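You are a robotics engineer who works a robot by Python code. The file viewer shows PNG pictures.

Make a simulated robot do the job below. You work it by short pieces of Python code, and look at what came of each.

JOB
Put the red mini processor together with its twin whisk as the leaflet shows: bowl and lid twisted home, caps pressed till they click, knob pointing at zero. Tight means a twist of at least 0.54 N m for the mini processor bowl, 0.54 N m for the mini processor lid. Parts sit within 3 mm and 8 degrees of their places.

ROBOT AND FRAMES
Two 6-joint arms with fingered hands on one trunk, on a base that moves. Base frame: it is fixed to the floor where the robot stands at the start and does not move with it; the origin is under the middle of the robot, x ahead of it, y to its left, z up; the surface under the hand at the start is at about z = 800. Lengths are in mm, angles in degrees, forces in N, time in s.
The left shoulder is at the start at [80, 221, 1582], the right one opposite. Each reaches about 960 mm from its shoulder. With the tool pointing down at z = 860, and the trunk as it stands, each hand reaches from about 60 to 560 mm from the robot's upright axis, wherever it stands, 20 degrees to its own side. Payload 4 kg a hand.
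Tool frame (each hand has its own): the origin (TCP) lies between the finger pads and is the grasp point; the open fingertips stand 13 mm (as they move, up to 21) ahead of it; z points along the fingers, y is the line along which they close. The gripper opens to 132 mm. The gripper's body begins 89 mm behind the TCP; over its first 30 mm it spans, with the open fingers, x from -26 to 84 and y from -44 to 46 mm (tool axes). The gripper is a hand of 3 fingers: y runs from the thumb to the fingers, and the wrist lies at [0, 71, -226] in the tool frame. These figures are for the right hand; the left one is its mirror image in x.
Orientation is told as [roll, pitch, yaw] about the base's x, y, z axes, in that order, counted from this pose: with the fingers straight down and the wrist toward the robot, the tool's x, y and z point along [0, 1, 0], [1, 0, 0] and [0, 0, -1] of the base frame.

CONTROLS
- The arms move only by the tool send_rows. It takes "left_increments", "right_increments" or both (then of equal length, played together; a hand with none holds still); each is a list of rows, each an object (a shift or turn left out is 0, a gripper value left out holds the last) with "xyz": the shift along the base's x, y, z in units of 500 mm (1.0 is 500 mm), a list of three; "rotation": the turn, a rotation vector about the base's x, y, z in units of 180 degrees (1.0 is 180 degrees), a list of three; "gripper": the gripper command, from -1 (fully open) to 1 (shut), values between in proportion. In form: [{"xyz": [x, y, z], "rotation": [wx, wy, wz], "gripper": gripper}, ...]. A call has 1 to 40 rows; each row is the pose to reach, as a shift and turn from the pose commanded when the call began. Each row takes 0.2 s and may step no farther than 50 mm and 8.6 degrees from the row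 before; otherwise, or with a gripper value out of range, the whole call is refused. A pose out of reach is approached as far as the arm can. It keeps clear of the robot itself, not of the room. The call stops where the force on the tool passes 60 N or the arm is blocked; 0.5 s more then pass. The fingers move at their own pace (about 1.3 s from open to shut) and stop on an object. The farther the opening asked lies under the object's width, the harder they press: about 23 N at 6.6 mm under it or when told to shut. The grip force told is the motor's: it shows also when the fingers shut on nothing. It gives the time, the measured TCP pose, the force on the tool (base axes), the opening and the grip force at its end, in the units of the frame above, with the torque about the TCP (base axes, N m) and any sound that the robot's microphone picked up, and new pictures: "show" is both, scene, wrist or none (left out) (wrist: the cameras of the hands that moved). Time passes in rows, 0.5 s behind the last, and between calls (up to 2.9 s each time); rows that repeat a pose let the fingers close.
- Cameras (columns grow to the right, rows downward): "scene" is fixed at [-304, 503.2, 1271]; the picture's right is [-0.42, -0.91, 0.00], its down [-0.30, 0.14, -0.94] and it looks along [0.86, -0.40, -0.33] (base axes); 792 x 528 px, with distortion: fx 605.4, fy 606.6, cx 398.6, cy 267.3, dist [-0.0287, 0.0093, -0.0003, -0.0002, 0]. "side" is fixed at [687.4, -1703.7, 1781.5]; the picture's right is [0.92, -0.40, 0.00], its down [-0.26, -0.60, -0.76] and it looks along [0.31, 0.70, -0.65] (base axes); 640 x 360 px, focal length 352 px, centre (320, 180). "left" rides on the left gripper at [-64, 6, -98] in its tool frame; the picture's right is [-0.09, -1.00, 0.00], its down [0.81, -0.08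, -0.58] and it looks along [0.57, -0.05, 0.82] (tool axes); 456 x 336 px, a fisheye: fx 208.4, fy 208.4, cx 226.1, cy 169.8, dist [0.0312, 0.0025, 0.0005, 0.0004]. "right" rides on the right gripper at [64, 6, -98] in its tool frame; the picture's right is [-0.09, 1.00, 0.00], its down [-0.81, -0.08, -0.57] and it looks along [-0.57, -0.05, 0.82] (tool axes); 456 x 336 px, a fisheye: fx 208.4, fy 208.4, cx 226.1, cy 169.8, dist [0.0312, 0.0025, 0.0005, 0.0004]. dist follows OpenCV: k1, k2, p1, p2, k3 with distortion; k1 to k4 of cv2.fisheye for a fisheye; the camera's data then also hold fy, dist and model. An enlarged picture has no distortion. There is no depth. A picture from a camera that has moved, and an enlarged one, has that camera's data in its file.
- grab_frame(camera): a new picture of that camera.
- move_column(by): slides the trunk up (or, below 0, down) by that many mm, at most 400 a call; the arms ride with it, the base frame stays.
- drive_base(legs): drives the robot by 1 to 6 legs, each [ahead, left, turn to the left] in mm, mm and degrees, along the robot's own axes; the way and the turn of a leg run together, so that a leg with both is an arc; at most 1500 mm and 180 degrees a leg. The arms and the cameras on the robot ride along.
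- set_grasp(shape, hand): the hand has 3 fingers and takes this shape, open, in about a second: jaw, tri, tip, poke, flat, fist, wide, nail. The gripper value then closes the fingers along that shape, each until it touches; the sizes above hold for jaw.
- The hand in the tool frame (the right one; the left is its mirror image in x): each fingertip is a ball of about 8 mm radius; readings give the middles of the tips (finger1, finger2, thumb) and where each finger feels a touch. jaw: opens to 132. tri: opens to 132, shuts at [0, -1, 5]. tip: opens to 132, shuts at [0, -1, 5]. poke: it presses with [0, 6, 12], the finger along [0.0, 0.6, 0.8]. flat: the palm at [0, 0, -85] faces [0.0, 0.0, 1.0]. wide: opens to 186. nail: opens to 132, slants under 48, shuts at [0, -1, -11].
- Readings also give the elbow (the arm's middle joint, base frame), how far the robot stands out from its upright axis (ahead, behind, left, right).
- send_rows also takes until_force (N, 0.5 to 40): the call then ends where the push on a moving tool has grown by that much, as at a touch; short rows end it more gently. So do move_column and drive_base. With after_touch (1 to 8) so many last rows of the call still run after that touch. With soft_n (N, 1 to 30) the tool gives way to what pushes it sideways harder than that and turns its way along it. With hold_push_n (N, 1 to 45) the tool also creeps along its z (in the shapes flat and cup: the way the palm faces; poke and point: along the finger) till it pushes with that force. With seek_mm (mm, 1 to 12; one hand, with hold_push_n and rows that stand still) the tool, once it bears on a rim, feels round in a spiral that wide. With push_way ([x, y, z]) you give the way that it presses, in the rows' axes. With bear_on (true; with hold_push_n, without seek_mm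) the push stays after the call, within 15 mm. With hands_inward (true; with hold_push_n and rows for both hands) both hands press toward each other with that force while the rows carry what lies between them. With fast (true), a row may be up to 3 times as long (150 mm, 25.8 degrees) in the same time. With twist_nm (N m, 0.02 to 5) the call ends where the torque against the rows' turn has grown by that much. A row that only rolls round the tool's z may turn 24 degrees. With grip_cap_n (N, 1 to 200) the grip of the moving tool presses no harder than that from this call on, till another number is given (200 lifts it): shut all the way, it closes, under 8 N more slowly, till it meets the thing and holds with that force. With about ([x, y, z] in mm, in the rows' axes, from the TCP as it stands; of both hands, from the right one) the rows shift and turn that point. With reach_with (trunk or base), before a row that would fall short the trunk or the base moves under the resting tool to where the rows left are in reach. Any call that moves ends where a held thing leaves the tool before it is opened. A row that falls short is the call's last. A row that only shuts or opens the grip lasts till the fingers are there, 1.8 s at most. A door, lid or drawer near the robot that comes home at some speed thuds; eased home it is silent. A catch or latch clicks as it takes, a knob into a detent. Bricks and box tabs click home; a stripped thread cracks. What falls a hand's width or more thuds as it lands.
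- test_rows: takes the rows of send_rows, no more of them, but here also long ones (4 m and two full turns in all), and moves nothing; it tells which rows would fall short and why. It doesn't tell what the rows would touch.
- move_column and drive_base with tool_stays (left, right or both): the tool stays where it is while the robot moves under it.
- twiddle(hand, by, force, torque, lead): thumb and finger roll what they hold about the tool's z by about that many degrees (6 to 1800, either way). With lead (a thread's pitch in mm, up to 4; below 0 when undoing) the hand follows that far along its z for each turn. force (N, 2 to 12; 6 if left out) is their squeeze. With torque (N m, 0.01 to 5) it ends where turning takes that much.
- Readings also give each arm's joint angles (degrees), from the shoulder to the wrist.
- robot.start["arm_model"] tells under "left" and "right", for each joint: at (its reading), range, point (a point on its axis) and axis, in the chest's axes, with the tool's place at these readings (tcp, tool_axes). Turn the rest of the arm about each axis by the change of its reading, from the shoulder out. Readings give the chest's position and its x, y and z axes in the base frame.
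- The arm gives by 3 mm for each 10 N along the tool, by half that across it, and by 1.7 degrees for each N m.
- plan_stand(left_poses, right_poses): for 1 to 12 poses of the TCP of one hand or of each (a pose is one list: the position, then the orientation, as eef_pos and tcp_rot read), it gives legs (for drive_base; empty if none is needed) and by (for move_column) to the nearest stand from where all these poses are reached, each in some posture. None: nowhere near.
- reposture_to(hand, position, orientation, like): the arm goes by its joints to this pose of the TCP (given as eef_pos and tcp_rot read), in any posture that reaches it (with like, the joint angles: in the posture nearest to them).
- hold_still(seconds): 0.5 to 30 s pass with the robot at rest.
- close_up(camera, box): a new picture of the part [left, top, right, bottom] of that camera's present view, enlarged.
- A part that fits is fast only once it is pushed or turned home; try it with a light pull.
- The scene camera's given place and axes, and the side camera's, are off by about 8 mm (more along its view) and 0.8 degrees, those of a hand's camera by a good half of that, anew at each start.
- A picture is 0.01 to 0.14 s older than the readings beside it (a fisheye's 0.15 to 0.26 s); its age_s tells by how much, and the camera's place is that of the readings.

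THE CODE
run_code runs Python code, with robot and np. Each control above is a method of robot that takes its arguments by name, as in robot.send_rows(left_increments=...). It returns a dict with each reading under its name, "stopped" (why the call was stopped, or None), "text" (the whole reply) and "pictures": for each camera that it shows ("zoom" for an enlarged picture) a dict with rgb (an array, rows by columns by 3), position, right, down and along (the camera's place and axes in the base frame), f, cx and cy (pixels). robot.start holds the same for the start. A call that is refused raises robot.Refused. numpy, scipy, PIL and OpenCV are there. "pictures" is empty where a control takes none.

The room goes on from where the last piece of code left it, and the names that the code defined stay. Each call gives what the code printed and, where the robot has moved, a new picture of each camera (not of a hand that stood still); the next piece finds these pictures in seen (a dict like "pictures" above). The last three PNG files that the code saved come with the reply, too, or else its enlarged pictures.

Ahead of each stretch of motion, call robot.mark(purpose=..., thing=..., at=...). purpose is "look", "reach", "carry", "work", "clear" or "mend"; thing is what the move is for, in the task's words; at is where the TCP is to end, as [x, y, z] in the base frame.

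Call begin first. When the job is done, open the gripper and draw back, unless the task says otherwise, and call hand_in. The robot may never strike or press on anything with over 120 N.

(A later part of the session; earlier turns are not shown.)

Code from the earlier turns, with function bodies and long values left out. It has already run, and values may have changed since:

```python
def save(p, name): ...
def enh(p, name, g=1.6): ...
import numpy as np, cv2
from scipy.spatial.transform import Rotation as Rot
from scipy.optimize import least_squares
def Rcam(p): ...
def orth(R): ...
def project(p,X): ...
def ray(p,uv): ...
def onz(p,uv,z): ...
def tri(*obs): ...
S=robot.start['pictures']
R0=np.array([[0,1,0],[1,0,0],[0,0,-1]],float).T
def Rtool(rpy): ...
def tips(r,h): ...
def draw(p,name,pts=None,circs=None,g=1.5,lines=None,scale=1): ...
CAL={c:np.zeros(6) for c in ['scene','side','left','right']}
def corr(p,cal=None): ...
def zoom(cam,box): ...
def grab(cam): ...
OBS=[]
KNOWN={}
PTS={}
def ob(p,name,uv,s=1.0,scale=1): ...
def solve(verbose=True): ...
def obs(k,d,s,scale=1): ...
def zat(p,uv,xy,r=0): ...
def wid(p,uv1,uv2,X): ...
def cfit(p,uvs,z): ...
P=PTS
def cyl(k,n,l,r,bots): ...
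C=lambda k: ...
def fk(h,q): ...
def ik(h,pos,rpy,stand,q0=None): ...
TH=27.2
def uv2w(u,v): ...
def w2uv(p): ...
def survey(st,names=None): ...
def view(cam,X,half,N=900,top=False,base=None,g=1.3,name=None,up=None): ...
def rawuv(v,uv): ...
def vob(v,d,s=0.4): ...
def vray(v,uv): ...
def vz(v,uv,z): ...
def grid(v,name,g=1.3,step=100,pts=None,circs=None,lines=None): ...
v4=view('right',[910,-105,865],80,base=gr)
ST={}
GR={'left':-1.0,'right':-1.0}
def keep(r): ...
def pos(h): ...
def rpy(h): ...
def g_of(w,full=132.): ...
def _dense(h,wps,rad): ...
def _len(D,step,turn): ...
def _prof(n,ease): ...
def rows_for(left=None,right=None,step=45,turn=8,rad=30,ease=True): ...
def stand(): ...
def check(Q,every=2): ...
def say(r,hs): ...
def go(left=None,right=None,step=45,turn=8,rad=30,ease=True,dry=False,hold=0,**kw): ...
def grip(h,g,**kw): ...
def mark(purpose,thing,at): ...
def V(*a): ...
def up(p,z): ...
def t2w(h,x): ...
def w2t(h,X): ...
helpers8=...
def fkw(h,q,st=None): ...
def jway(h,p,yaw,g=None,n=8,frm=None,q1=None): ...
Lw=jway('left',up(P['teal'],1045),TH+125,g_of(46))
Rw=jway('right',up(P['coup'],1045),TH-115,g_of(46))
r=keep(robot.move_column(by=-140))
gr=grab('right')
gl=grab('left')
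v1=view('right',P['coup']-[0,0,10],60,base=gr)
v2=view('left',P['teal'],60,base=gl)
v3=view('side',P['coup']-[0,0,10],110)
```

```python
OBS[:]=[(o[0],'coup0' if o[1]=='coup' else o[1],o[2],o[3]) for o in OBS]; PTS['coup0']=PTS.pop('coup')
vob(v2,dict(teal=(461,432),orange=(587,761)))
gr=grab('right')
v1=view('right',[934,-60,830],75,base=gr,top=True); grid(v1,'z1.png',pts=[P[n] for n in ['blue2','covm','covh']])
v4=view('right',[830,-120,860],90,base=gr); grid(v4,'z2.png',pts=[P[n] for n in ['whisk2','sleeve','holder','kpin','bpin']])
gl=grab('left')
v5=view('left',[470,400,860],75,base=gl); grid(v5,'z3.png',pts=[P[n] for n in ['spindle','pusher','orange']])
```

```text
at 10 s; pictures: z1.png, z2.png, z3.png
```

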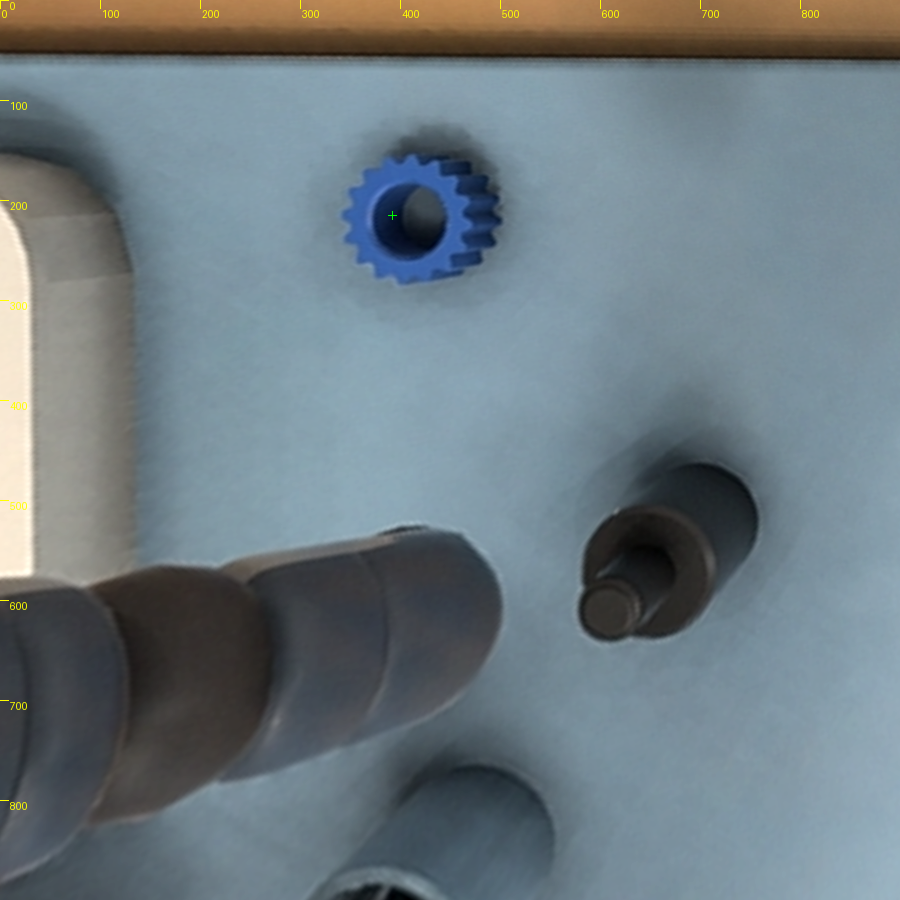

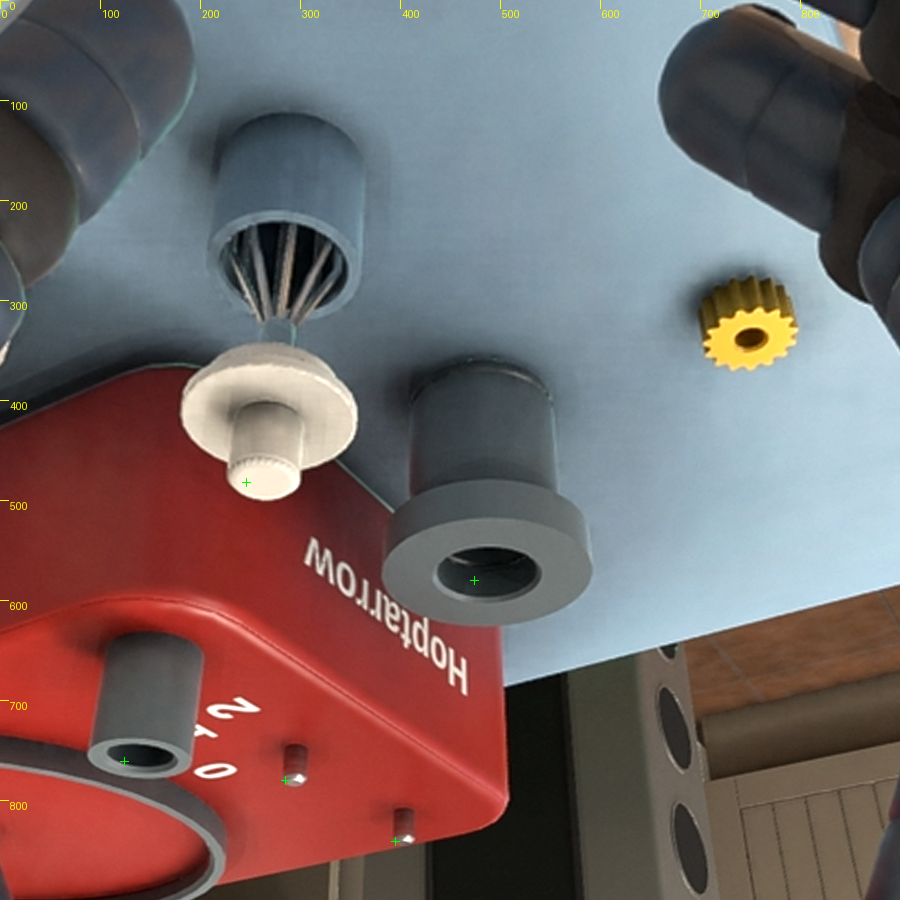

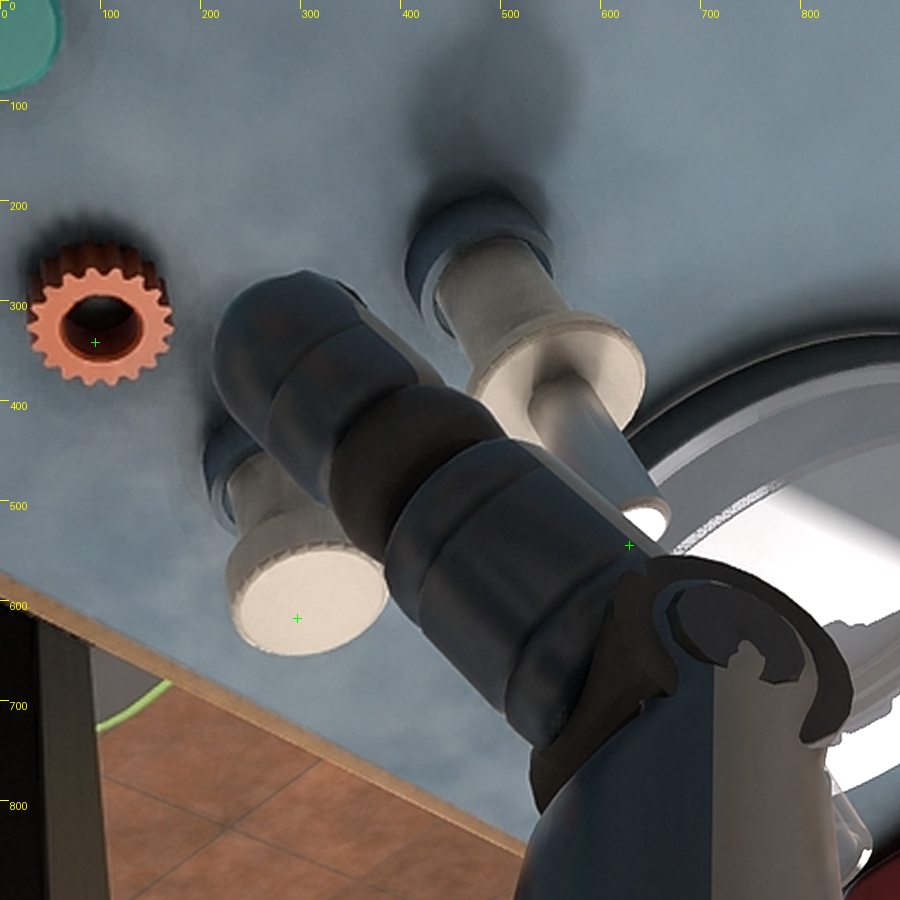

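```python
vob(v1,dict(blue2=(408,219),coup=(608,610)),0.3)
vob(v4,dict(whisk2=(264,480),sleeve=(488,572),holder=(140,758),kpin=(295,779),bpin=(404,840),yel2=(751,338)),0.4)
vob(v5,dict(pusher=(309,603),spindle=(634,524)),0.5)
vob(v3,dict(coup=(286,352)),1.0)
obs('a',dict(yel2=(327,313)),1.2)
solve()
def spheres(v,h):
    out=[]
    for X,rr in zip(tips(ST,h),(8,8,9)):
        al=X-v['position']; al/=np.linalg.norm(al); e1=np.cross(al,[0,0,1]); e1/=np.linalg.norm(e1); e2=np.cross(al,e1)
        t=np.linspace(0,2*np.pi,13); pts=X+rr*(np.outer(np.cos(t),e1)+np.outer(np.sin(t),e2))
        out+=[(pts[i],pts[i+1]) for i in range(12)]
    return out
vr=view('right',t2w('right',[0,0,5]),50,base=gr); grid(vr,'z1.png',pts=tips(ST,'right'),lines=spheres(vr,'right'))
vl=view('left',t2w('left',[0,0,5]),50,base=gl); grid(vl,'z2.png',pts=tips(ST,'left'),lines=spheres(vl,'left'))
vs=view('scene',t2w('left',[0,0,5]),60); grid(vs,'z3.png',pts=tips(ST,'left'),lines=spheres(vs,'left'),g=1.8)
```

```text
scene [-5.47, -2.98, -3.78, 0.45, -0.62, 0.96] sd [2.37, 2.1, 1.52, 0.11, 0.11, 0.11]
side [-2.61, 2.08, 0.71, 0.08, 0.27, -0.35] sd [3.67, 3.83, 5.85, 0.14, 0.13, 0.13]
left [3.03, -1.23, 1.54, 0.04, -0.09, -0.13] sd [1.22, 1.11, 1.04, 0.25, 0.33, 0.26]
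right [1.33, -2.35, -0.35, 0.25, -0.05, -0.32] sd [0.61, 0.71, 0.71, 0.11, 0.11, 0.07]
blue2 [961.7 -32.  822.2] sd [0.4 0.5 1. ] [('si', 0.9), ('sc', 0.6), ('ri', 0.6), ('ri', 0.2), ('ri', 0.1)]
bpin [690.3 -98.7 890.7] sd [0.4 0.4 0.8] [('si', 0.5), ('sc', 0.4), ('ri', 0.3), ('ri', 0.1), ('ri', 0.1)]
coup [933.6 -99.2 851.4] sd [1.  0.6 1.7] [('ri', 0.2), ('si', 12.6)]
coup0 [ 957.7 -124.8  849.8] sd [0.8 1.  1.2] [('si', 1.0), ('ri', 0.9), ('ri', 0.2)]
covh [900.6  23.6 831.4] sd [0.7 0.6 1.1] [('si', 0.7), ('sc', 0.2), ('ri', 0.6), ('ri', 0.2)]
covm [881.   13.1 831.3] sd [1.  0.9 1.5] [('ri', 0.1), ('ri', 0.5)]
covn [861.    2.7 831.4] sd [0.8 0.9 1.5] [('ri', 0.2), ('ri', 0.2), ('ri', 0.5)]
green [750.2 216.8 826.1] sd [0.6 0.5 1. ] [('si', 2.2), ('sc', 0.9), ('ri', 0.5)]
holder [789.6 -52.6 906.1] sd [0.3 0.4 0.8] [('si', 0.8), ('sc', 0.5), ('ri', 0.3), ('ri', 0.2), ('ri', 0.0), ('ri', 0.3)]
kpin [736.4 -75.5 890.4] sd [0.4 0.4 0.8] [('si', 0.4), ('sc', 0.2), ('ri', 0.3), ('ri', 0.1), ('ri', 0.0)]
orange [418.8 417.1 821.2] sd [0.7 0.7 1.1] [('sc', 0.0), ('le', 0.2), ('le', 0.1)]
pin1 [664.2 361.6 850.2] sd [1.3 0.7 1.1] [('si', 0.9), ('sc', 0.2)]
pin2 [685.4 320.9 850. ] sd [1.3 0.7 1.1] [('si', 1.2), ('sc', 0.3)]
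pusher [436.9 368.2 854.8] sd [0.9 0.8 1. ] [('sc', 0.3), ('si', 1.1), ('le', 0.1)]
redcap [701.1 401.4 822.7] sd [1.2 0.7 1.1] [('si', 0.2), ('sc', 0.1), ('si', 0.7)]
shaft [686.4  24.4 897.7] sd [0.4 0.5 0.8] [('si', 0.2), ('sc', 0.6), ('ri', 1.2), ('si', 1.0), ('ri', 0.3)]
sleeve [ 785.2 -125.7  862.8] sd [0.4 0.4 0.9] [('ri', 0.4), ('si', 1.3), ('ri', 0.4)]
spindle [489.2 399.8 890.7] sd [1.1 0.8 1. ] [('sc', 0.5), ('si', 0.2), ('le', 0.3)]
teal [422.4 473.6 824.5] sd [0.5 0.5 1.1] [('sc', 0.1), ('si', 0.4), ('le', 0.5), ('le', 0.1)]
tl00 [515.8 583.  980.5] sd [0.7 0.6 0.6] [('sc', 0.5), ('le', 3.0)]
tl01 [516.3 607.3 980.7] sd [0.7 0.7 0.7] [('le', 1.2)]
tl02 [366.9 595.  981.8] sd [0.7 0.6 0.7] [('sc', 1.1)]
tr00 [665.6 -45.4 981.2] sd [0.7 0.7 0.6] [('sc', 1.1), ('ri', 1.5)]
tr01 [665.3 -69.3 981.4] sd [0.6 0.6 0.6] [('sc', 0.4), ('si', 0.2), ('ri', 0.3)]
tr02 [517.5 -57.9 982.6] sd [0.6 0.6 0.6] [('sc', 0.2), ('si', 1.7), ('ri', 2.0)]
whisk1 [766.8 303.  887.8] sd [1.2 0.7 1. ] [('si', 0.8), ('sc', 0.0), ('si', 1.2)]
whisk2 [862.5 -90.2 889.3] sd [0.4 0.4 0.9] [('si', 1.1), ('sc', 0.1), ('ri', 0.2), ('ri', 0.1), ('ri', 0.2)]
yel1 [832.5 165.5 821.8] sd [0.6 0.5 1.1] [('si', 0.7), ('sc', 0.5), ('ri', 0.2)]
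yel2 [ 816.1 -186.8  822.3] sd [1.1 0.5 1.3] [('ri', 0.1), ('si', 1.1)]
at 10 s; pictures: z1.png, z2.png, z3.png
```

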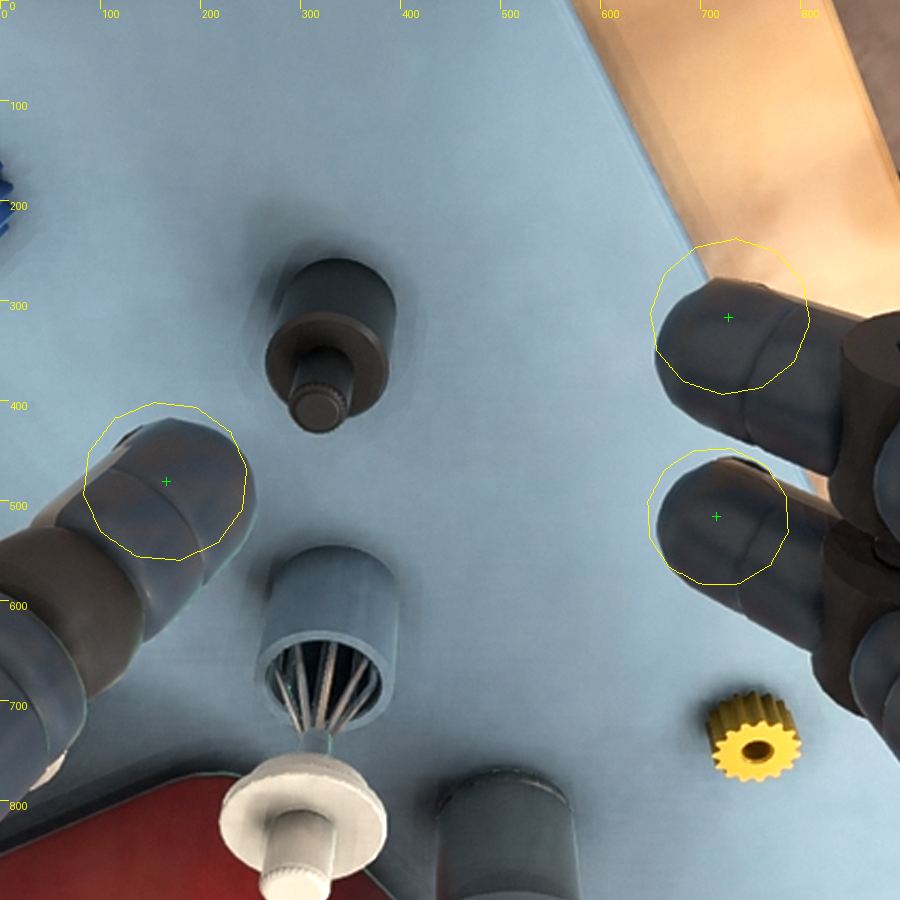

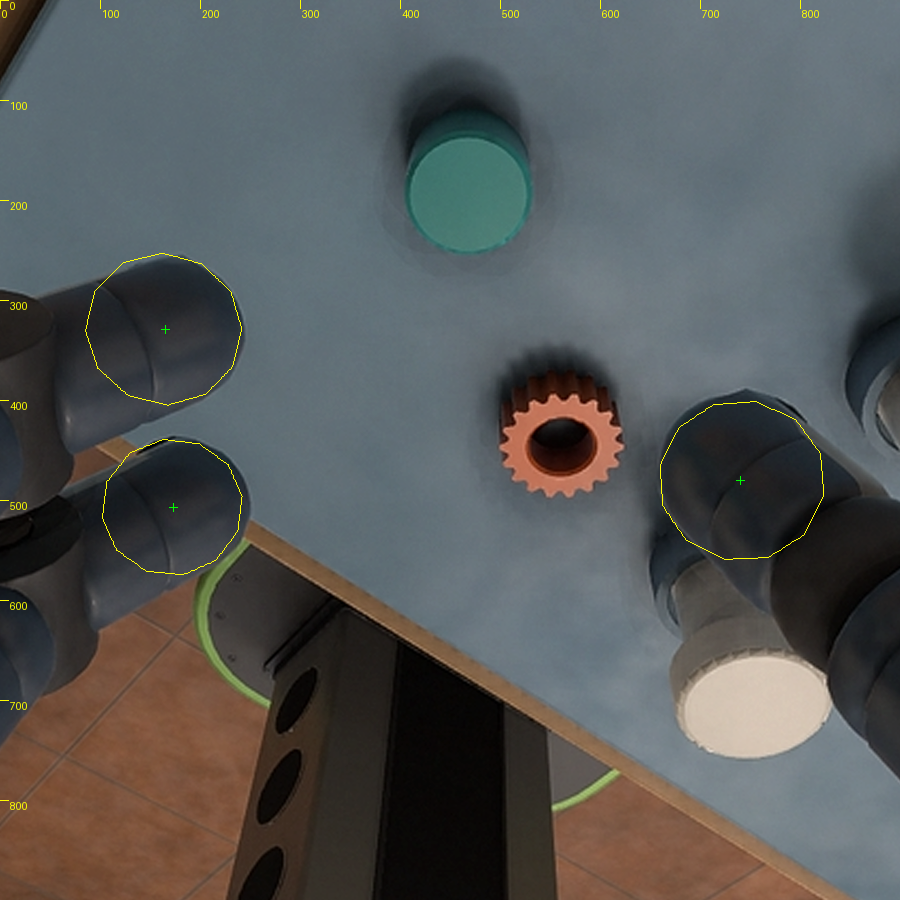

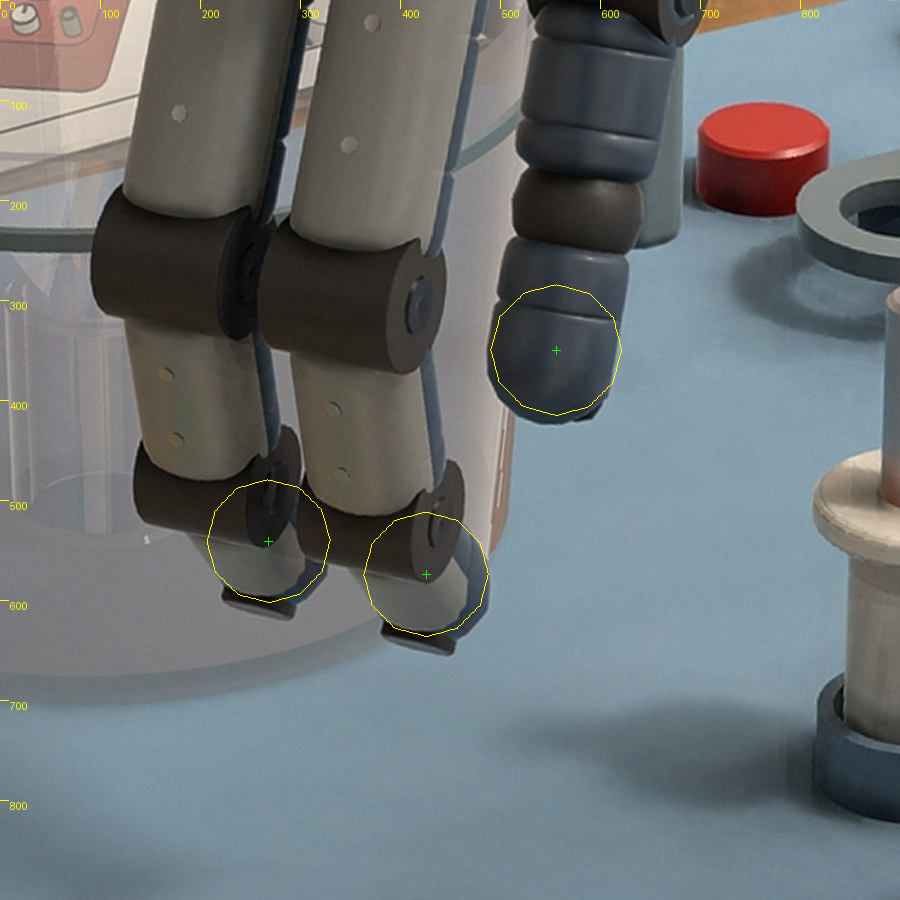

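```python
OBS[:]=[o for o in OBS if not(o[1]=='coup' and o[0]['cam']=='side')]
for h,k in(('left','tl1'),('right','tr1')):
    for i,X in enumerate(tips(ST,h)): KNOWN[k+str(i)]=(X,[.5]*3)
vob(vr,dict(tr10=(735,357),tr11=(727,527),tr12=(172,503)),0.4)
vob(vl,dict(tl10=(167,331),tl11=(181,506),tl12=(746,477)),0.4)
vob(vs,dict(tl12=(553,358),tl11=(428,580)),0.6)
solve(['teal','coup','shaft','bpin','tr10','tr11','tr12','tl10','tl11','tl12'])
v3=view('side',P['coup']-[0,0,10],70); grid(v3,'z1.png',pts=[P[n] for n in ['coup','blue2','whisk2']])
v1=view('right',P['coup']-[0,0,10],50); grid(v1,'z2.png',pts=[P[n] for n in ['coup','blue2','whisk2']])
```

```text
scene [-5.23, -4.36, -2.98, 0.56, -0.59, 0.89] sd [1.99, 1.93, 1.44, 0.1, 0.09, 0.1]
side [-1.82, 4.77, 2.64, 0.0, 0.32, -0.38] sd [3.46, 3.86, 5.75, 0.14, 0.13, 0.12]
left [2.28, -1.2, 1.5, 0.06, -0.2, -0.28] sd [0.85, 0.59, 0.81, 0.18, 0.31, 0.2]
right [0.82, -4.18, 0.21, 0.41, -0.15, -0.35] sd [0.45, 0.48, 0.6, 0.1, 0.09, 0.07]
bpin [690.1 -98.3 889.7] sd [0.4 0.4 0.7] [('si', 0.7), ('sc', 0.3), ('ri', 0.7), ('ri', 0.1), ('ri', 0.1)]
coup [934.9 -99.3 850.6] sd [497.6 160.8 852.4] [('ri', 0.0)]
shaft [686.1  25.2 896.9] sd [0.4 0.5 0.7] [('si', 0.2), ('sc', 0.3), ('ri', 1.2), ('si', 1.0), ('ri', 0.3)]
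teal [422.3 473.8 825. ] sd [0.4 0.4 0.8] [('sc', 0.2), ('si', 0.6), ('le', 0.5), ('le', 0.1)]
tl10 [398.6 497.4 901.5] sd [0.4 0.4 0.5] [('le', 0.1)]
tl11 [387.7 477.3 901.9] sd [0.4 0.4 0.4] [('le', 0.2), ('sc', 0.2)]
tl12 [449.4 456.7 903.1] sd [0.4 0.4 0.4] [('le', 0.1), ('sc', 0.6)]
tr10 [ 969.7 -153.1  902.4] sd [0.8 0.4 0.6] [('ri', 1.0)]
tr11 [ 946.6 -153.6  902.6] sd [0.4 0.4 0.5] [('ri', 0.3)]
tr12 [954.9 -91.3 903.2] sd [0.5 0.4 0.5] [('ri', 0.4)]
at 10 s; pictures: z1.png, z2.png
```

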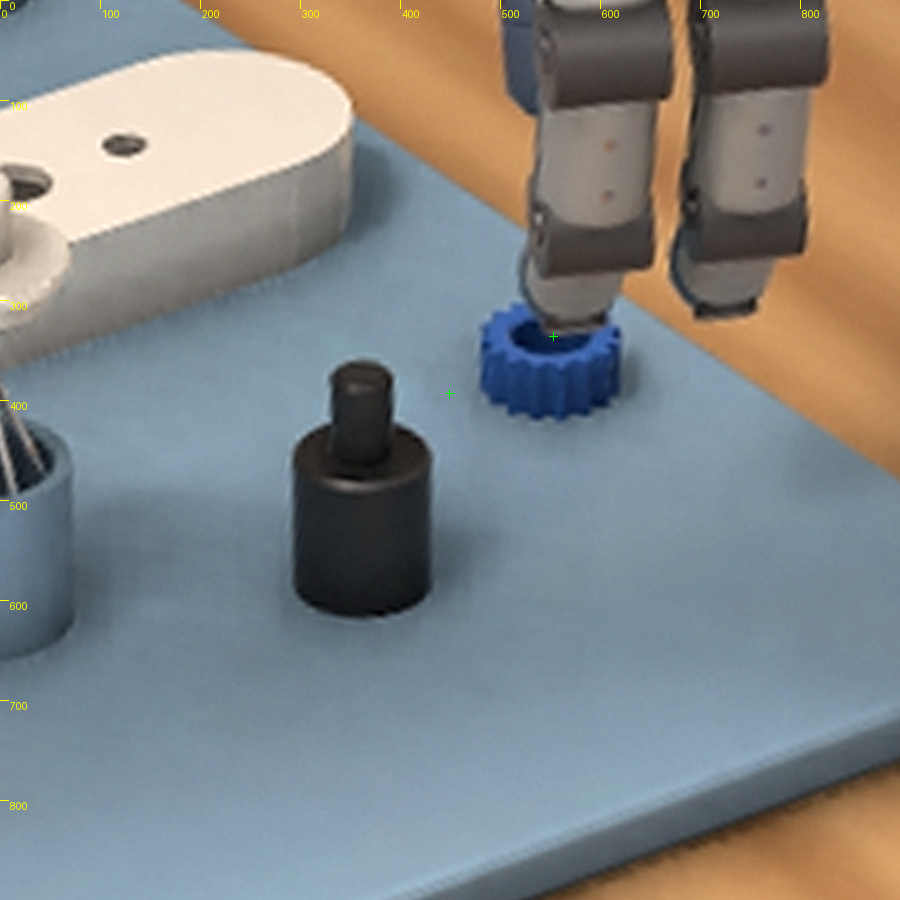

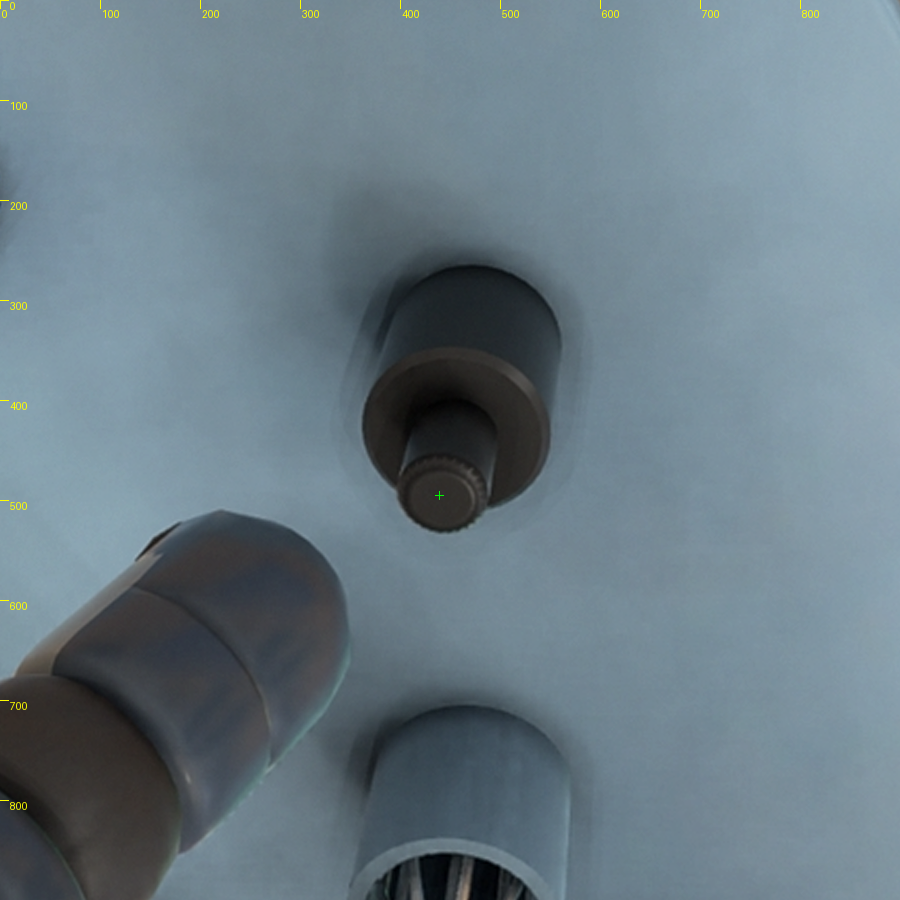

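```python
r=keep(robot.hold_still(seconds=1.0)); say(r,['left','right'])
v3=view('side',[925,-95,840],80); grid(v3,'z1.png',pts=[P[n] for n in ['coup','blue2','whisk2']])
v1=view('right',[925,-95,840],60); grid(v1,'z2.png',pts=[P[n] for n in ['coup','blue2','whisk2']])
```

```text
left t 11.3 pos [421.4, 471.6, 906.5] rot [0.2, -0.2, 152.1] F [-0.7, 0.4, 0.0] T [0.02, 0.01, -0.04] w 45.8 grip 0.1 tips [[-11.4, 31.1, 6.5], [11.5, 31.6, 6.0], [0.9, -32.7, 4.5]] chest z 1442.8
right t 11.3 pos [956.7, -123.7, 905.5] rot [0.0, -0.1, -87.7] F [0.0, -0.2, 0.2] T [0.03, 0.0, 0.01] w 45.6 grip 0.1 tips [[12.9, 30.4, 5.4], [-12.0, 29.6, 4.6], [-0.5, -32.1, 4.2]] chest z 1442.8
  > left_mean force: [-0.1, -0.06, 0.21]
  > right_mean force: [0.17, -0.38, -0.02]
at 11 s; pictures: scene, side, z1.png, z2.png
```

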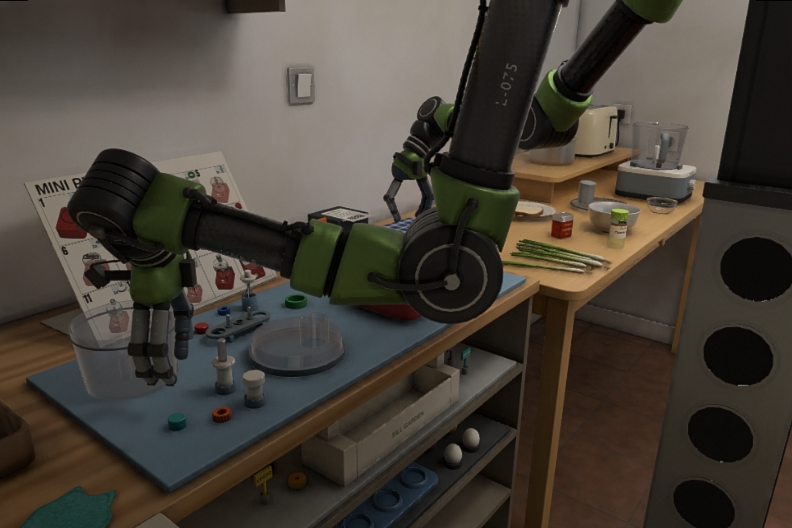

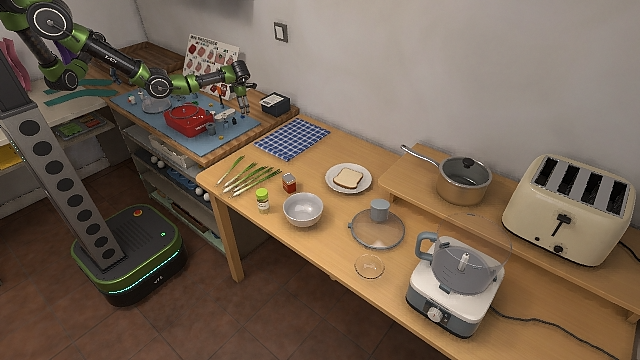

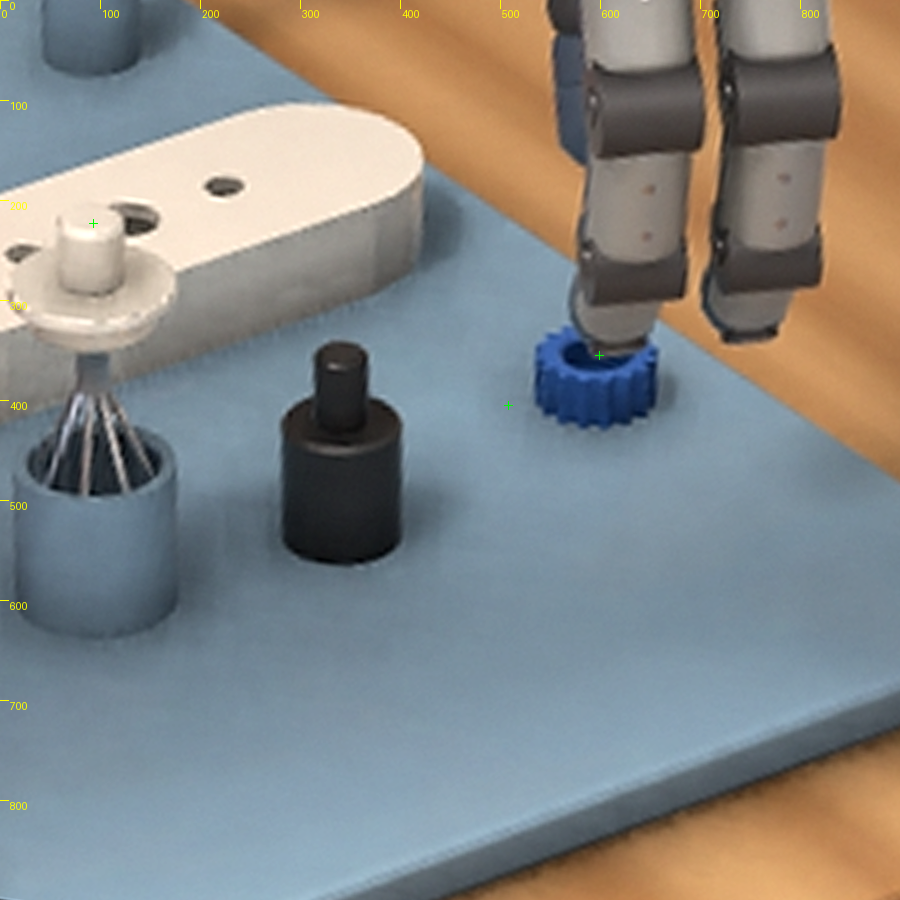

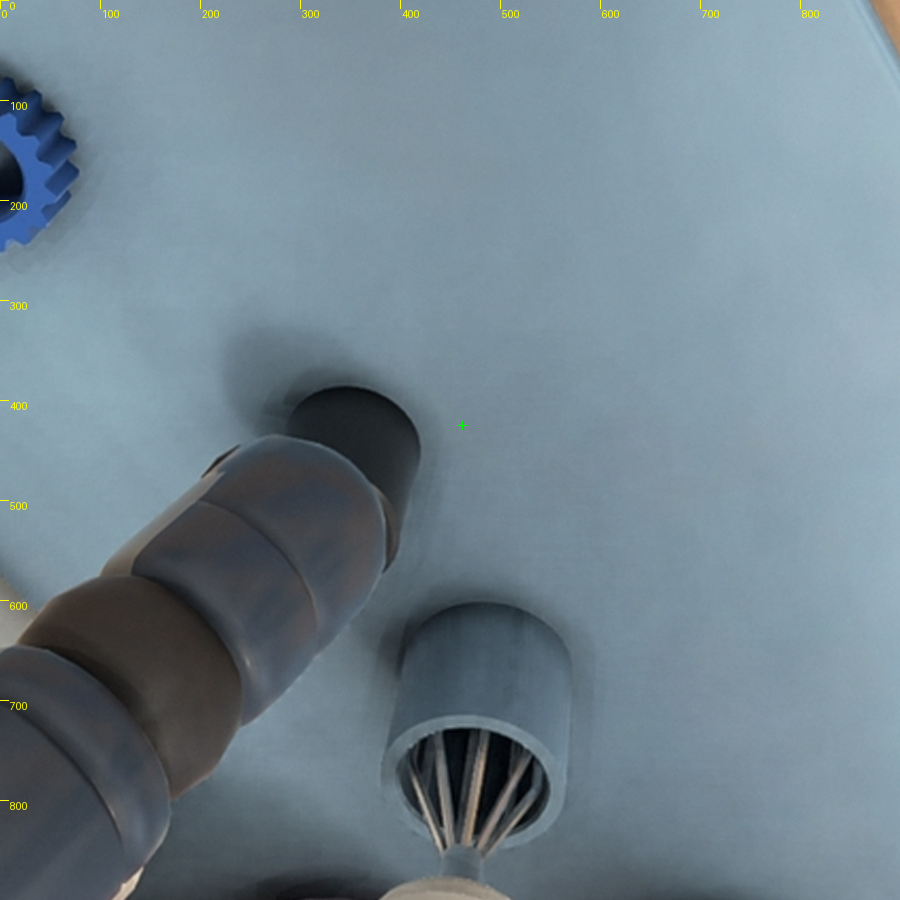

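```python
helpers9=r'''
NU={}
def pkey(q): return (q['cam'],)+tuple(np.round(q['position'],1))
def corr(p,cal=None):
    d=(cal or CAL)[p['cam']]
    R=orth(Rcam(p)); q=dict(p)
    q['position']=np.array(p['position'])+R.T@d[:3]+NU.get(pkey(p),0)
    R2=Rot.from_rotvec(np.radians(d[3:])).as_matrix()@R
    q['right'],q['down'],q['along']=R2
    return q
TOOLPT={}   # name -> key of the hand picture whose pose noise it shares
def solve(verbose=True):
    names=sorted({o[1] for o in OBS}); cams=list(CAL)
    keys=sorted({pkey(o[0]) for o in OBS if o[0]['cam'] in('left','right')})
    for n in names:
        if n not in PTS:
            os_=[(corr(o[0]),o[2]) for o in OBS if o[1]==n]
            if n in KNOWN and np.all(np.array(KNOWN[n][1])<50): PTS[n]=np.array(KNOWN[n][0],float)
            elif len({pkey(o[0]) for o in OBS if o[1]==n})>1: PTS[n]=tri(*os_)[0]
            else: PTS[n]=onz(*os_[0],KNOWN[n][0][2] if n in KNOWN else 830)
    x0=np.concatenate([CAL[c] for c in cams]+[PTS[n] for n in names]+[NU.get(k,np.zeros(3)) for k in keys])
    pri={'scene':[6,6,10,.6,.6,.6],'side':[6,6,12,.6,.6,.6],'left':[3,3,4,.35,.35,.35],'right':[3,3,4,.35,.35,.35]}
    pre=[]
    for q,n,uv,s in OBS:
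        R=orth(Rcam(q)); d=R@ray(q,uv)[0]
        e1=np.cross(d,[0,1,0]); e1/=np.linalg.norm(e1); e2=np.cross(d,e1)
        pre.append((cams.index(q['cam']),names.index(n),R,np.array(q['position'],float),np.array([e1,e2]),s,keys.index(pkey(q)) if pkey(q) in keys else -1))
    ci,ni,Rs,Ps,Es,ss,ki=[np.array([p[j] for p in pre]) for j in range(7)]
    nn=24+3*len(names)
    kn=[n for n in KNOWN if n in names]; kidx=[names.index(n) for n in kn]; kX=np.array([KNOWN[n][0] for n in kn]); kS=np.array([KNOWN[n][1] for n in kn])
    kk=np.array([keys.index(TOOLPT[n]) if TOOLPT.get(n) in keys else -1 for n in kn]); PR=np.array([pri[k] for k in cams])
    def res(x,raw=False):
        C=x[:24].reshape(4,6); X=x[24:nn].reshape(-1,3); N=np.vstack([x[nn:].reshape(-1,3),np.zeros(3)])
        dR=Rot.from_rotvec(np.radians(C[:,3:])).as_matrix()
        c=np.einsum('nij,nj->ni',Rs,X[ni]-Ps-N[ki])-C[ci,:3]
        c=np.einsum('nij,nj->ni',dR[ci],c)
        e=np.einsum('nij,nj->ni',Es,c)
        if raw: return e
        return np.concatenate([(e/ss[:,None]).ravel(),(C/PR).ravel(),((X[kidx]-kX-N[kk])/kS).ravel(),(x[24:nn]-x0[24:nn])/1000,x[nn:]/0.6])
    s=least_squares(res,x0,loss='soft_l1',f_scale=2)
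    for i,c in enumerate(cams): CAL[c]=s.x[6*i:6*i+6]
    for i,n in enumerate(names): PTS[n]=s.x[24+3*i:27+3*i]
    for i,k in enumerate(keys): NU[k]=s.x[nn+3*i:nn+3*i+3]
    e=res(s.x,True); cov=np.linalg.inv(s.jac.T@s.jac); sd=np.sqrt(np.diag(cov))
    if verbose:
        for i,c in enumerate(cams): print(c,np.round(CAL[c],2).tolist(),'sd',np.round(sd[6*i:6*i+6],2).tolist())
        print('pose noise',[np.round(NU[k],1).tolist() for k in keys][-6:])
        for i,n in enumerate(names):
            if verbose is True or n in verbose:
                print(n,PTS[n],'sd',sd[24+3*i:27+3*i],[(o[0]['cam'][:2],round(float(np.linalg.norm(e[j])),1)) for j,o in enumerate(OBS) if o[1]==n])
'''
open('helpers.py','a').write(helpers9); exec(helpers9)
OBS[:]=[o for o in OBS if o[1]!='coup']; PTS.pop('coup')
for i in range(3):
    TOOLPT['tr0%d'%i]=pkey(S['right']); TOOLPT['tl0%d'%i]=pkey(S['left']); TOOLPT['tr1%d'%i]=pkey(vr['raw']); TOOLPT['tl1%d'%i]=pkey(vl['raw'])
solve(['teal','shaft','bpin','kpin','blue2','whisk2','tr10','tr11','tr12'])
print('side: top',vz(v3,(341,353),849.8),'base',vz(v3,(342,533),811))
X=vz(v1,[(290,425),(315,393),(350,385),(390,400),(415,430),(420,455)],811)[:,:2]
s=least_squares(lambda c:np.hypot(*(X-c).T)-10.5,X.mean(0)+[-8,0]); print('right: base',s.x,s.fun)
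print('body dia',wid(v3['raw'],*rawuv(v3,[(282,480),(402,480)]),[915,-80,825]),'body top',zat(v3['raw'],rawuv(v3,(342,423))[0],s.x),'top',zat(v3['raw'],rawuv(v3,(341,353))[0],s.x),'base',zat(v3['raw'],rawuv(v3,(342,533))[0],s.x))
```

```text
scene [-1.42, -3.73, -3.84, 0.52, -0.37, 0.8] sd [2.48, 2.07, 1.81, 0.11, 0.12, 0.12]
side [-2.39, 5.69, 0.04, -0.06, 0.26, -0.29] sd [3.74, 4.18, 6.05, 0.15, 0.13, 0.13]
left [2.31, -1.24, 1.55, 0.09, -0.19, -0.32] sd [0.85, 0.61, 0.83, 0.2, 0.31, 0.22]
right [0.39, -4.14, -1.25, 0.22, -0.14, -0.4] sd [0.47, 0.48, 0.75, 0.13, 0.11, 0.1]
pose noise [[-0.2, -0.0, -0.1], [0.0, -0.2, -0.1], [-0.5, -0.3, -0.2], [1.4, 0.3, 0.1], [-0.2, 0.3, 0.3]]
blue2 [963.1 -30.7 821. ] sd [0.7 0.7 0.9] [('si', 0.4), ('sc', 0.3), ('ri', 0.8), ('ri', 0.2), ('ri', 0.1)]
bpin [690.2 -97.4 889.7] sd [0.6 0.6 0.8] [('si', 0.5), ('sc', 0.3), ('ri', 0.3), ('ri', 0.2), ('ri', 0.1)]
kpin [736.4 -74.2 889.5] sd [0.6 0.6 0.8] [('si', 0.3), ('sc', 0.1), ('ri', 0.3), ('ri', 0.1), ('ri', 0.0)]
shaft [686.2  25.9 896.9] sd [0.6 0.6 0.8] [('si', 0.2), ('sc', 0.2), ('ri', 0.8), ('si', 0.9), ('ri', 0.2)]
teal [422.1 473.8 825. ] sd [0.6 0.6 0.9] [('sc', 0.0), ('si', 0.5), ('le', 0.4), ('le', 0.1)]
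tr10 [ 969.8 -152.7  902.7] sd [0.9 0.7 0.7] [('ri', 0.8)]
tr11 [ 946.5 -153.2  902.8] sd [0.7 0.7 0.7] [('ri', 0.3)]
tr12 [955.  -90.5 903.5] sd [0.7 0.7 0.7] [('ri', 0.3)]
whisk2 [863.  -88.9 888.4] sd [0.7 0.6 0.8] [('si', 1.0), ('sc', 0.3), ('ri', 0.2), ('ri', 0.1), ('ri', 0.1)]
side: top [909.  -73.4 849.8] base [909.4 -71.  811. ]
right: base [910.6 -73.4] [-0.   0.1  0.2 -0.2 -0.1  0.2]
body dia 21.6 body top 835.2 top 849.7 base 812.3
at 11 s; pictures: none, as the robot has not moved
```

```python
helpers10=r'''
def yhat(yaw): return V(np.cos(np.radians(yaw)),np.sin(np.radians(yaw)),0)
def xhat(yaw): return V(-np.sin(np.radians(yaw)),np.cos(np.radians(yaw)),0)
def segd(a,b,c,d):
    s=np.linspace(0,1,60)[:,None]; A=a+(b-a)*s; t=np.clip((A-c)@(d-c)/max((d-c)@(d-c),1e-9),0,1)[:,None]
    return np.linalg.norm(A-(c+t*(d-c)),axis=1).min()
def links(h,p,yaw,st=None):
    st=st or stand(); q,e,m=ik(h,p,[0,0,yaw],st); x,y,hd,zc=st; Rz=Rot.from_euler('z',hd,degrees=True).as_matrix()
    tcp,R,pts=fk(h,q); W=lambda a:Rz@(a+[3.3,1.2,0])+[x,y,zc]
    return [(W(pts[1]),W(pts[3]),60),(W(pts[3]),W(pts[5]),55),(W(pts[5]),W(pts[6]),50),(W(pts[6]),W(tcp)+[0,0,100],48),(W(tcp)+[0,0,100],W(tcp),30)],e,m
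def sight(h,p,yaw,X):
    L,e,m=links(h,p,yaw); o=S['scene']['position']
    return [round(segd(a,b,o,np.array(X,float))-r) for a,b,r in L],round(e,1),round(m)
def gap(pl,yl,pr,yr):
    A=links('left',pl,yl)[0]; B=links('right',pr,yr)[0]
    return round(min(segd(a,b,c,d)-r-s for a,b,r in A for c,d,s in B))
def grips(l=None,r=None,**kw):
    a={}
    if l is not None: a['left_increments']=[dict(gripper=float(l))]; GR['left']=float(l)
    if r is not None: a['right_increments']=[dict(gripper=float(r))]; GR['right']=float(r)
    res=keep(robot.send_rows(**a,**kw)); say(res,[k[:-11] for k in a]); return res
'''
open('helpers.py','a').write(helpers10); exec(helpers10)
for p in ([550,200,980],[600,230,980],[620,260,960],[640,280,960],[587,522,900]):
    print(p,sight('left',p,TH+105,[686,26,905]))
PTS['coup']=V(910.5,-73.4,849.8)
yr=TH-115; yl=TH+125
gc=up(P['coup'],832)-1.85*yhat(yr); gt=up(P['teal'],826.5)-1.7*yhat(yl)
mark('reach','coupling and button',gc)
go([(gt,yl)],[(up(gc,880),yr),(gc,yr)],step=25,rad=20)
v1=view('right',P['coup']-[0,0,20],40); grid(v1,'z1.png',pts=[P['coup'],t2w('right',[0,1.85,832-849.8])])
v2=view('left',P['teal'],40); grid(v2,'z2.png',pts=[P['teal'],t2w('left',[0,1.7,826.5-825])])
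```

```text
[550, 200, 980] ([36, 10, 146, 94, 68], 0.0, 16)
[600, 230, 980] ([1, -2, 184, 137, 118], 0.0, 17)
[620, 260, 960] ([-11, -8, 198, 158, 152], 0.0, 19)
[640, 280, 960] ([-13, -8, 221, 183, 179], 0.0, 19)
[587, 522, 900] ([70, 75, 367, 356, 374], 0.0, 18)
left t 14.0 pos [424.7, 473.1, 827.3] rot [0.0, 0.3, 152.1] F [-0.3, 0.7, -0.4] T [-0.04, -0.05, -0.01] w 46.1 grip 0.1 tips [[-11.1, 29.6, 5.1], [12.1, 29.2, 4.6], [0.9, -32.7, 4.5]] chest z 1443.8
right t 14.0 pos [911.1, -70.3, 833.3] rot [0.0, -0.1, -87.7] F [0.3, 0.2, -0.3] T [-0.01, -0.01, 0.02] w 45.6 grip 0.2 tips [[12.9, 30.4, 5.4], [-12.0, 29.6, 4.6], [-0.5, -32.1, 4.2]] chest z 1443.8
  > left_touch: [-, -, [2.8, -35.5, 13.8]]
  > left joints allow a turn about the tool's z of: [40.0, -70.0]
  > right joints allow a turn about the tool's z of: [60.0, -40.0]
at 14 s; pictures: scene, right, left, side, z1.png, z2.png
```

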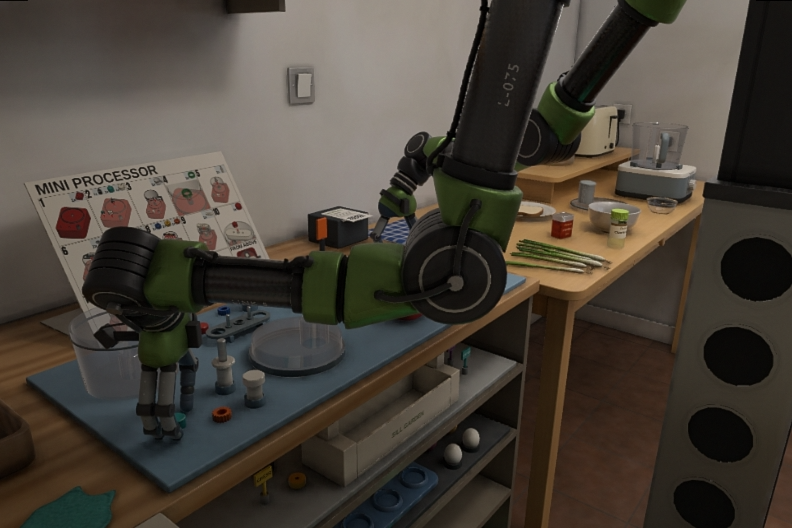

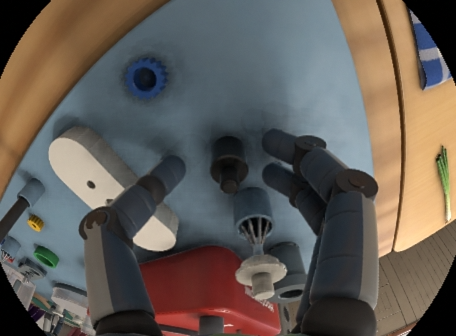

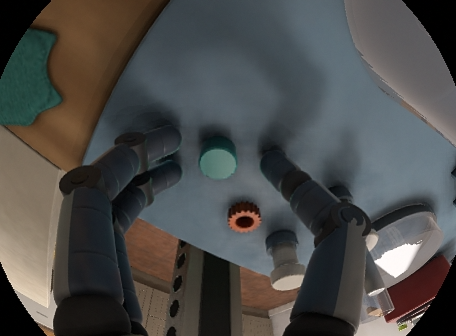

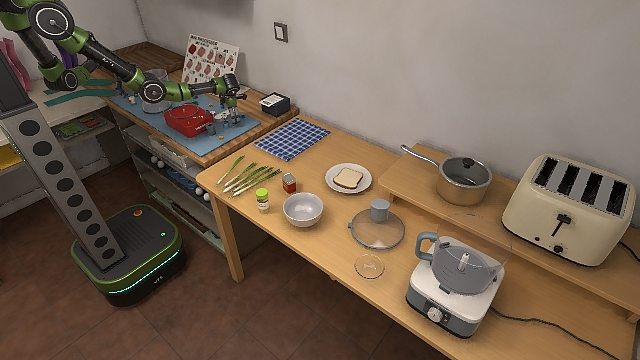

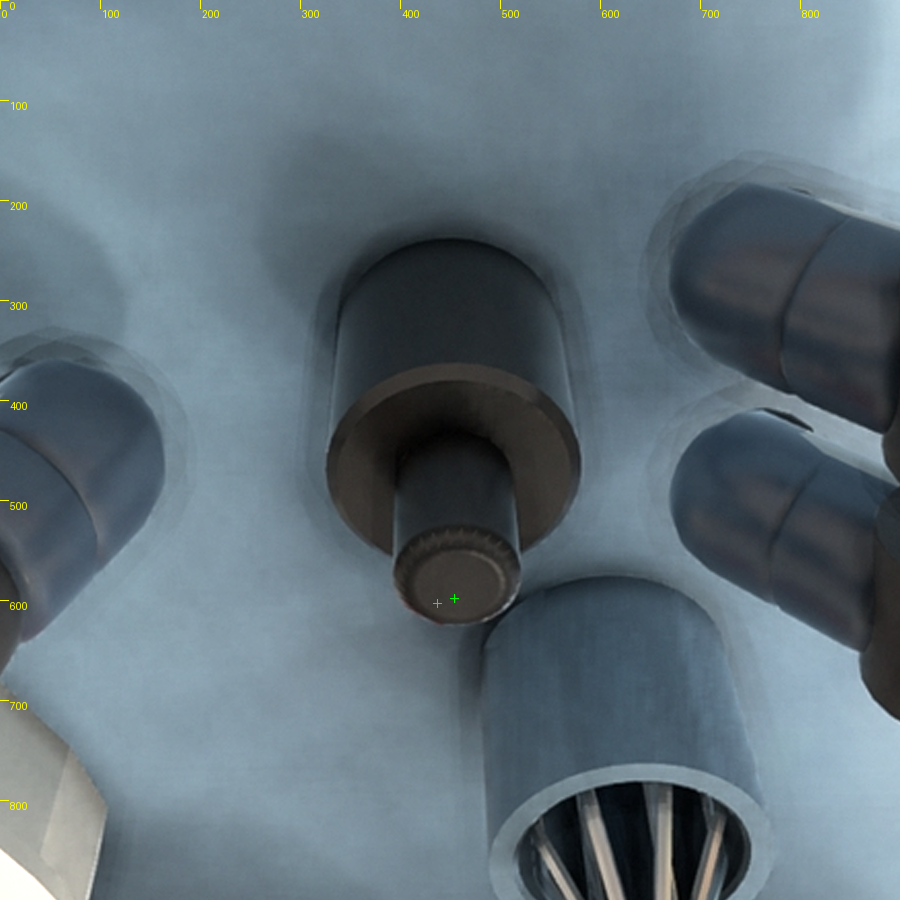

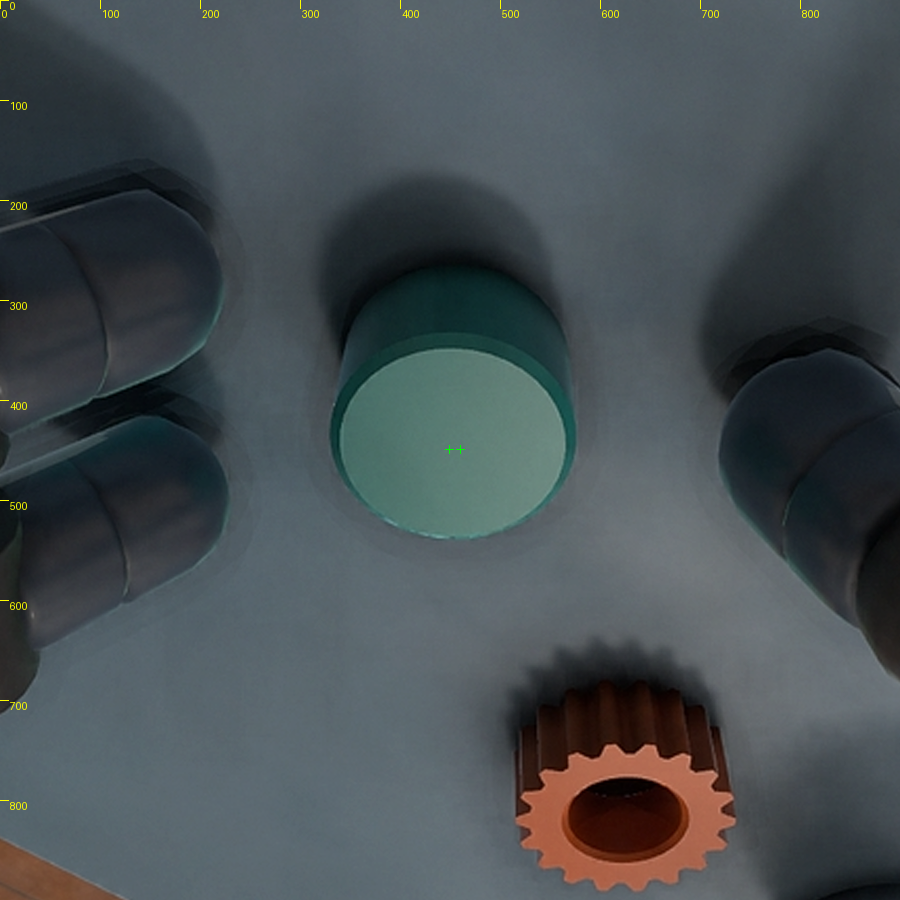

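```python
r=grips(l=g_of(8),r=g_of(8))
v1=view('right',P['coup']-[0,0,20],40); grid(v1,'z1.png',pts=[P['coup']]+list(tips(ST,'right')))
v2=view('left',P['teal'],40); grid(v2,'z2.png',pts=[P['teal']]+list(tips(ST,'left')))
```

```text
left t 15.5 pos [424.8, 473.1, 827.1] rot [0.0, 0.3, 152.2] F [-0.8, -0.3, 0.8] T [0.02, -0.01, -0.03] w 15.7 grip 15.8 tips [[-11.9, 14.1, 5.3], [12.0, 14.8, 5.7], [-0.5, -13.6, 3.6]] chest z 1443.8
right t 15.5 pos [911.0, -70.4, 833.1] rot [0.0, -0.1, -87.7] F [0.2, -0.7, 0.0] T [-0.03, 0.0, 0.0] w 19.1 grip 23.7 tips [[11.9, 13.2, 3.2], [-11.8, 13.2, 3.6], [0.6, -14.6, 1.5]] chest z 1443.8
  > left_mean force: [-0.43, 0.14, 0.88]
  > left_touch: [[-7.7, 11.2, 4.1], [8.1, 9.9, 4.3], [0.4, -6.9, 1.8]]
  > right_mean force: [-0.11, 0.03, -0.07]
  > right_touch: [[7.6, 8.8, 2.9], [-8.8, 9.9, 3.0], [0.0, -8.3, 0.9]]
  > left joints allow a turn about the tool's z of: [40.0, -70.0]
  > right joints allow a turn about the tool's z of: [60.0, -40.0]
at 15 s; pictures: scene, right, left, side, z1.png, z2.png
```

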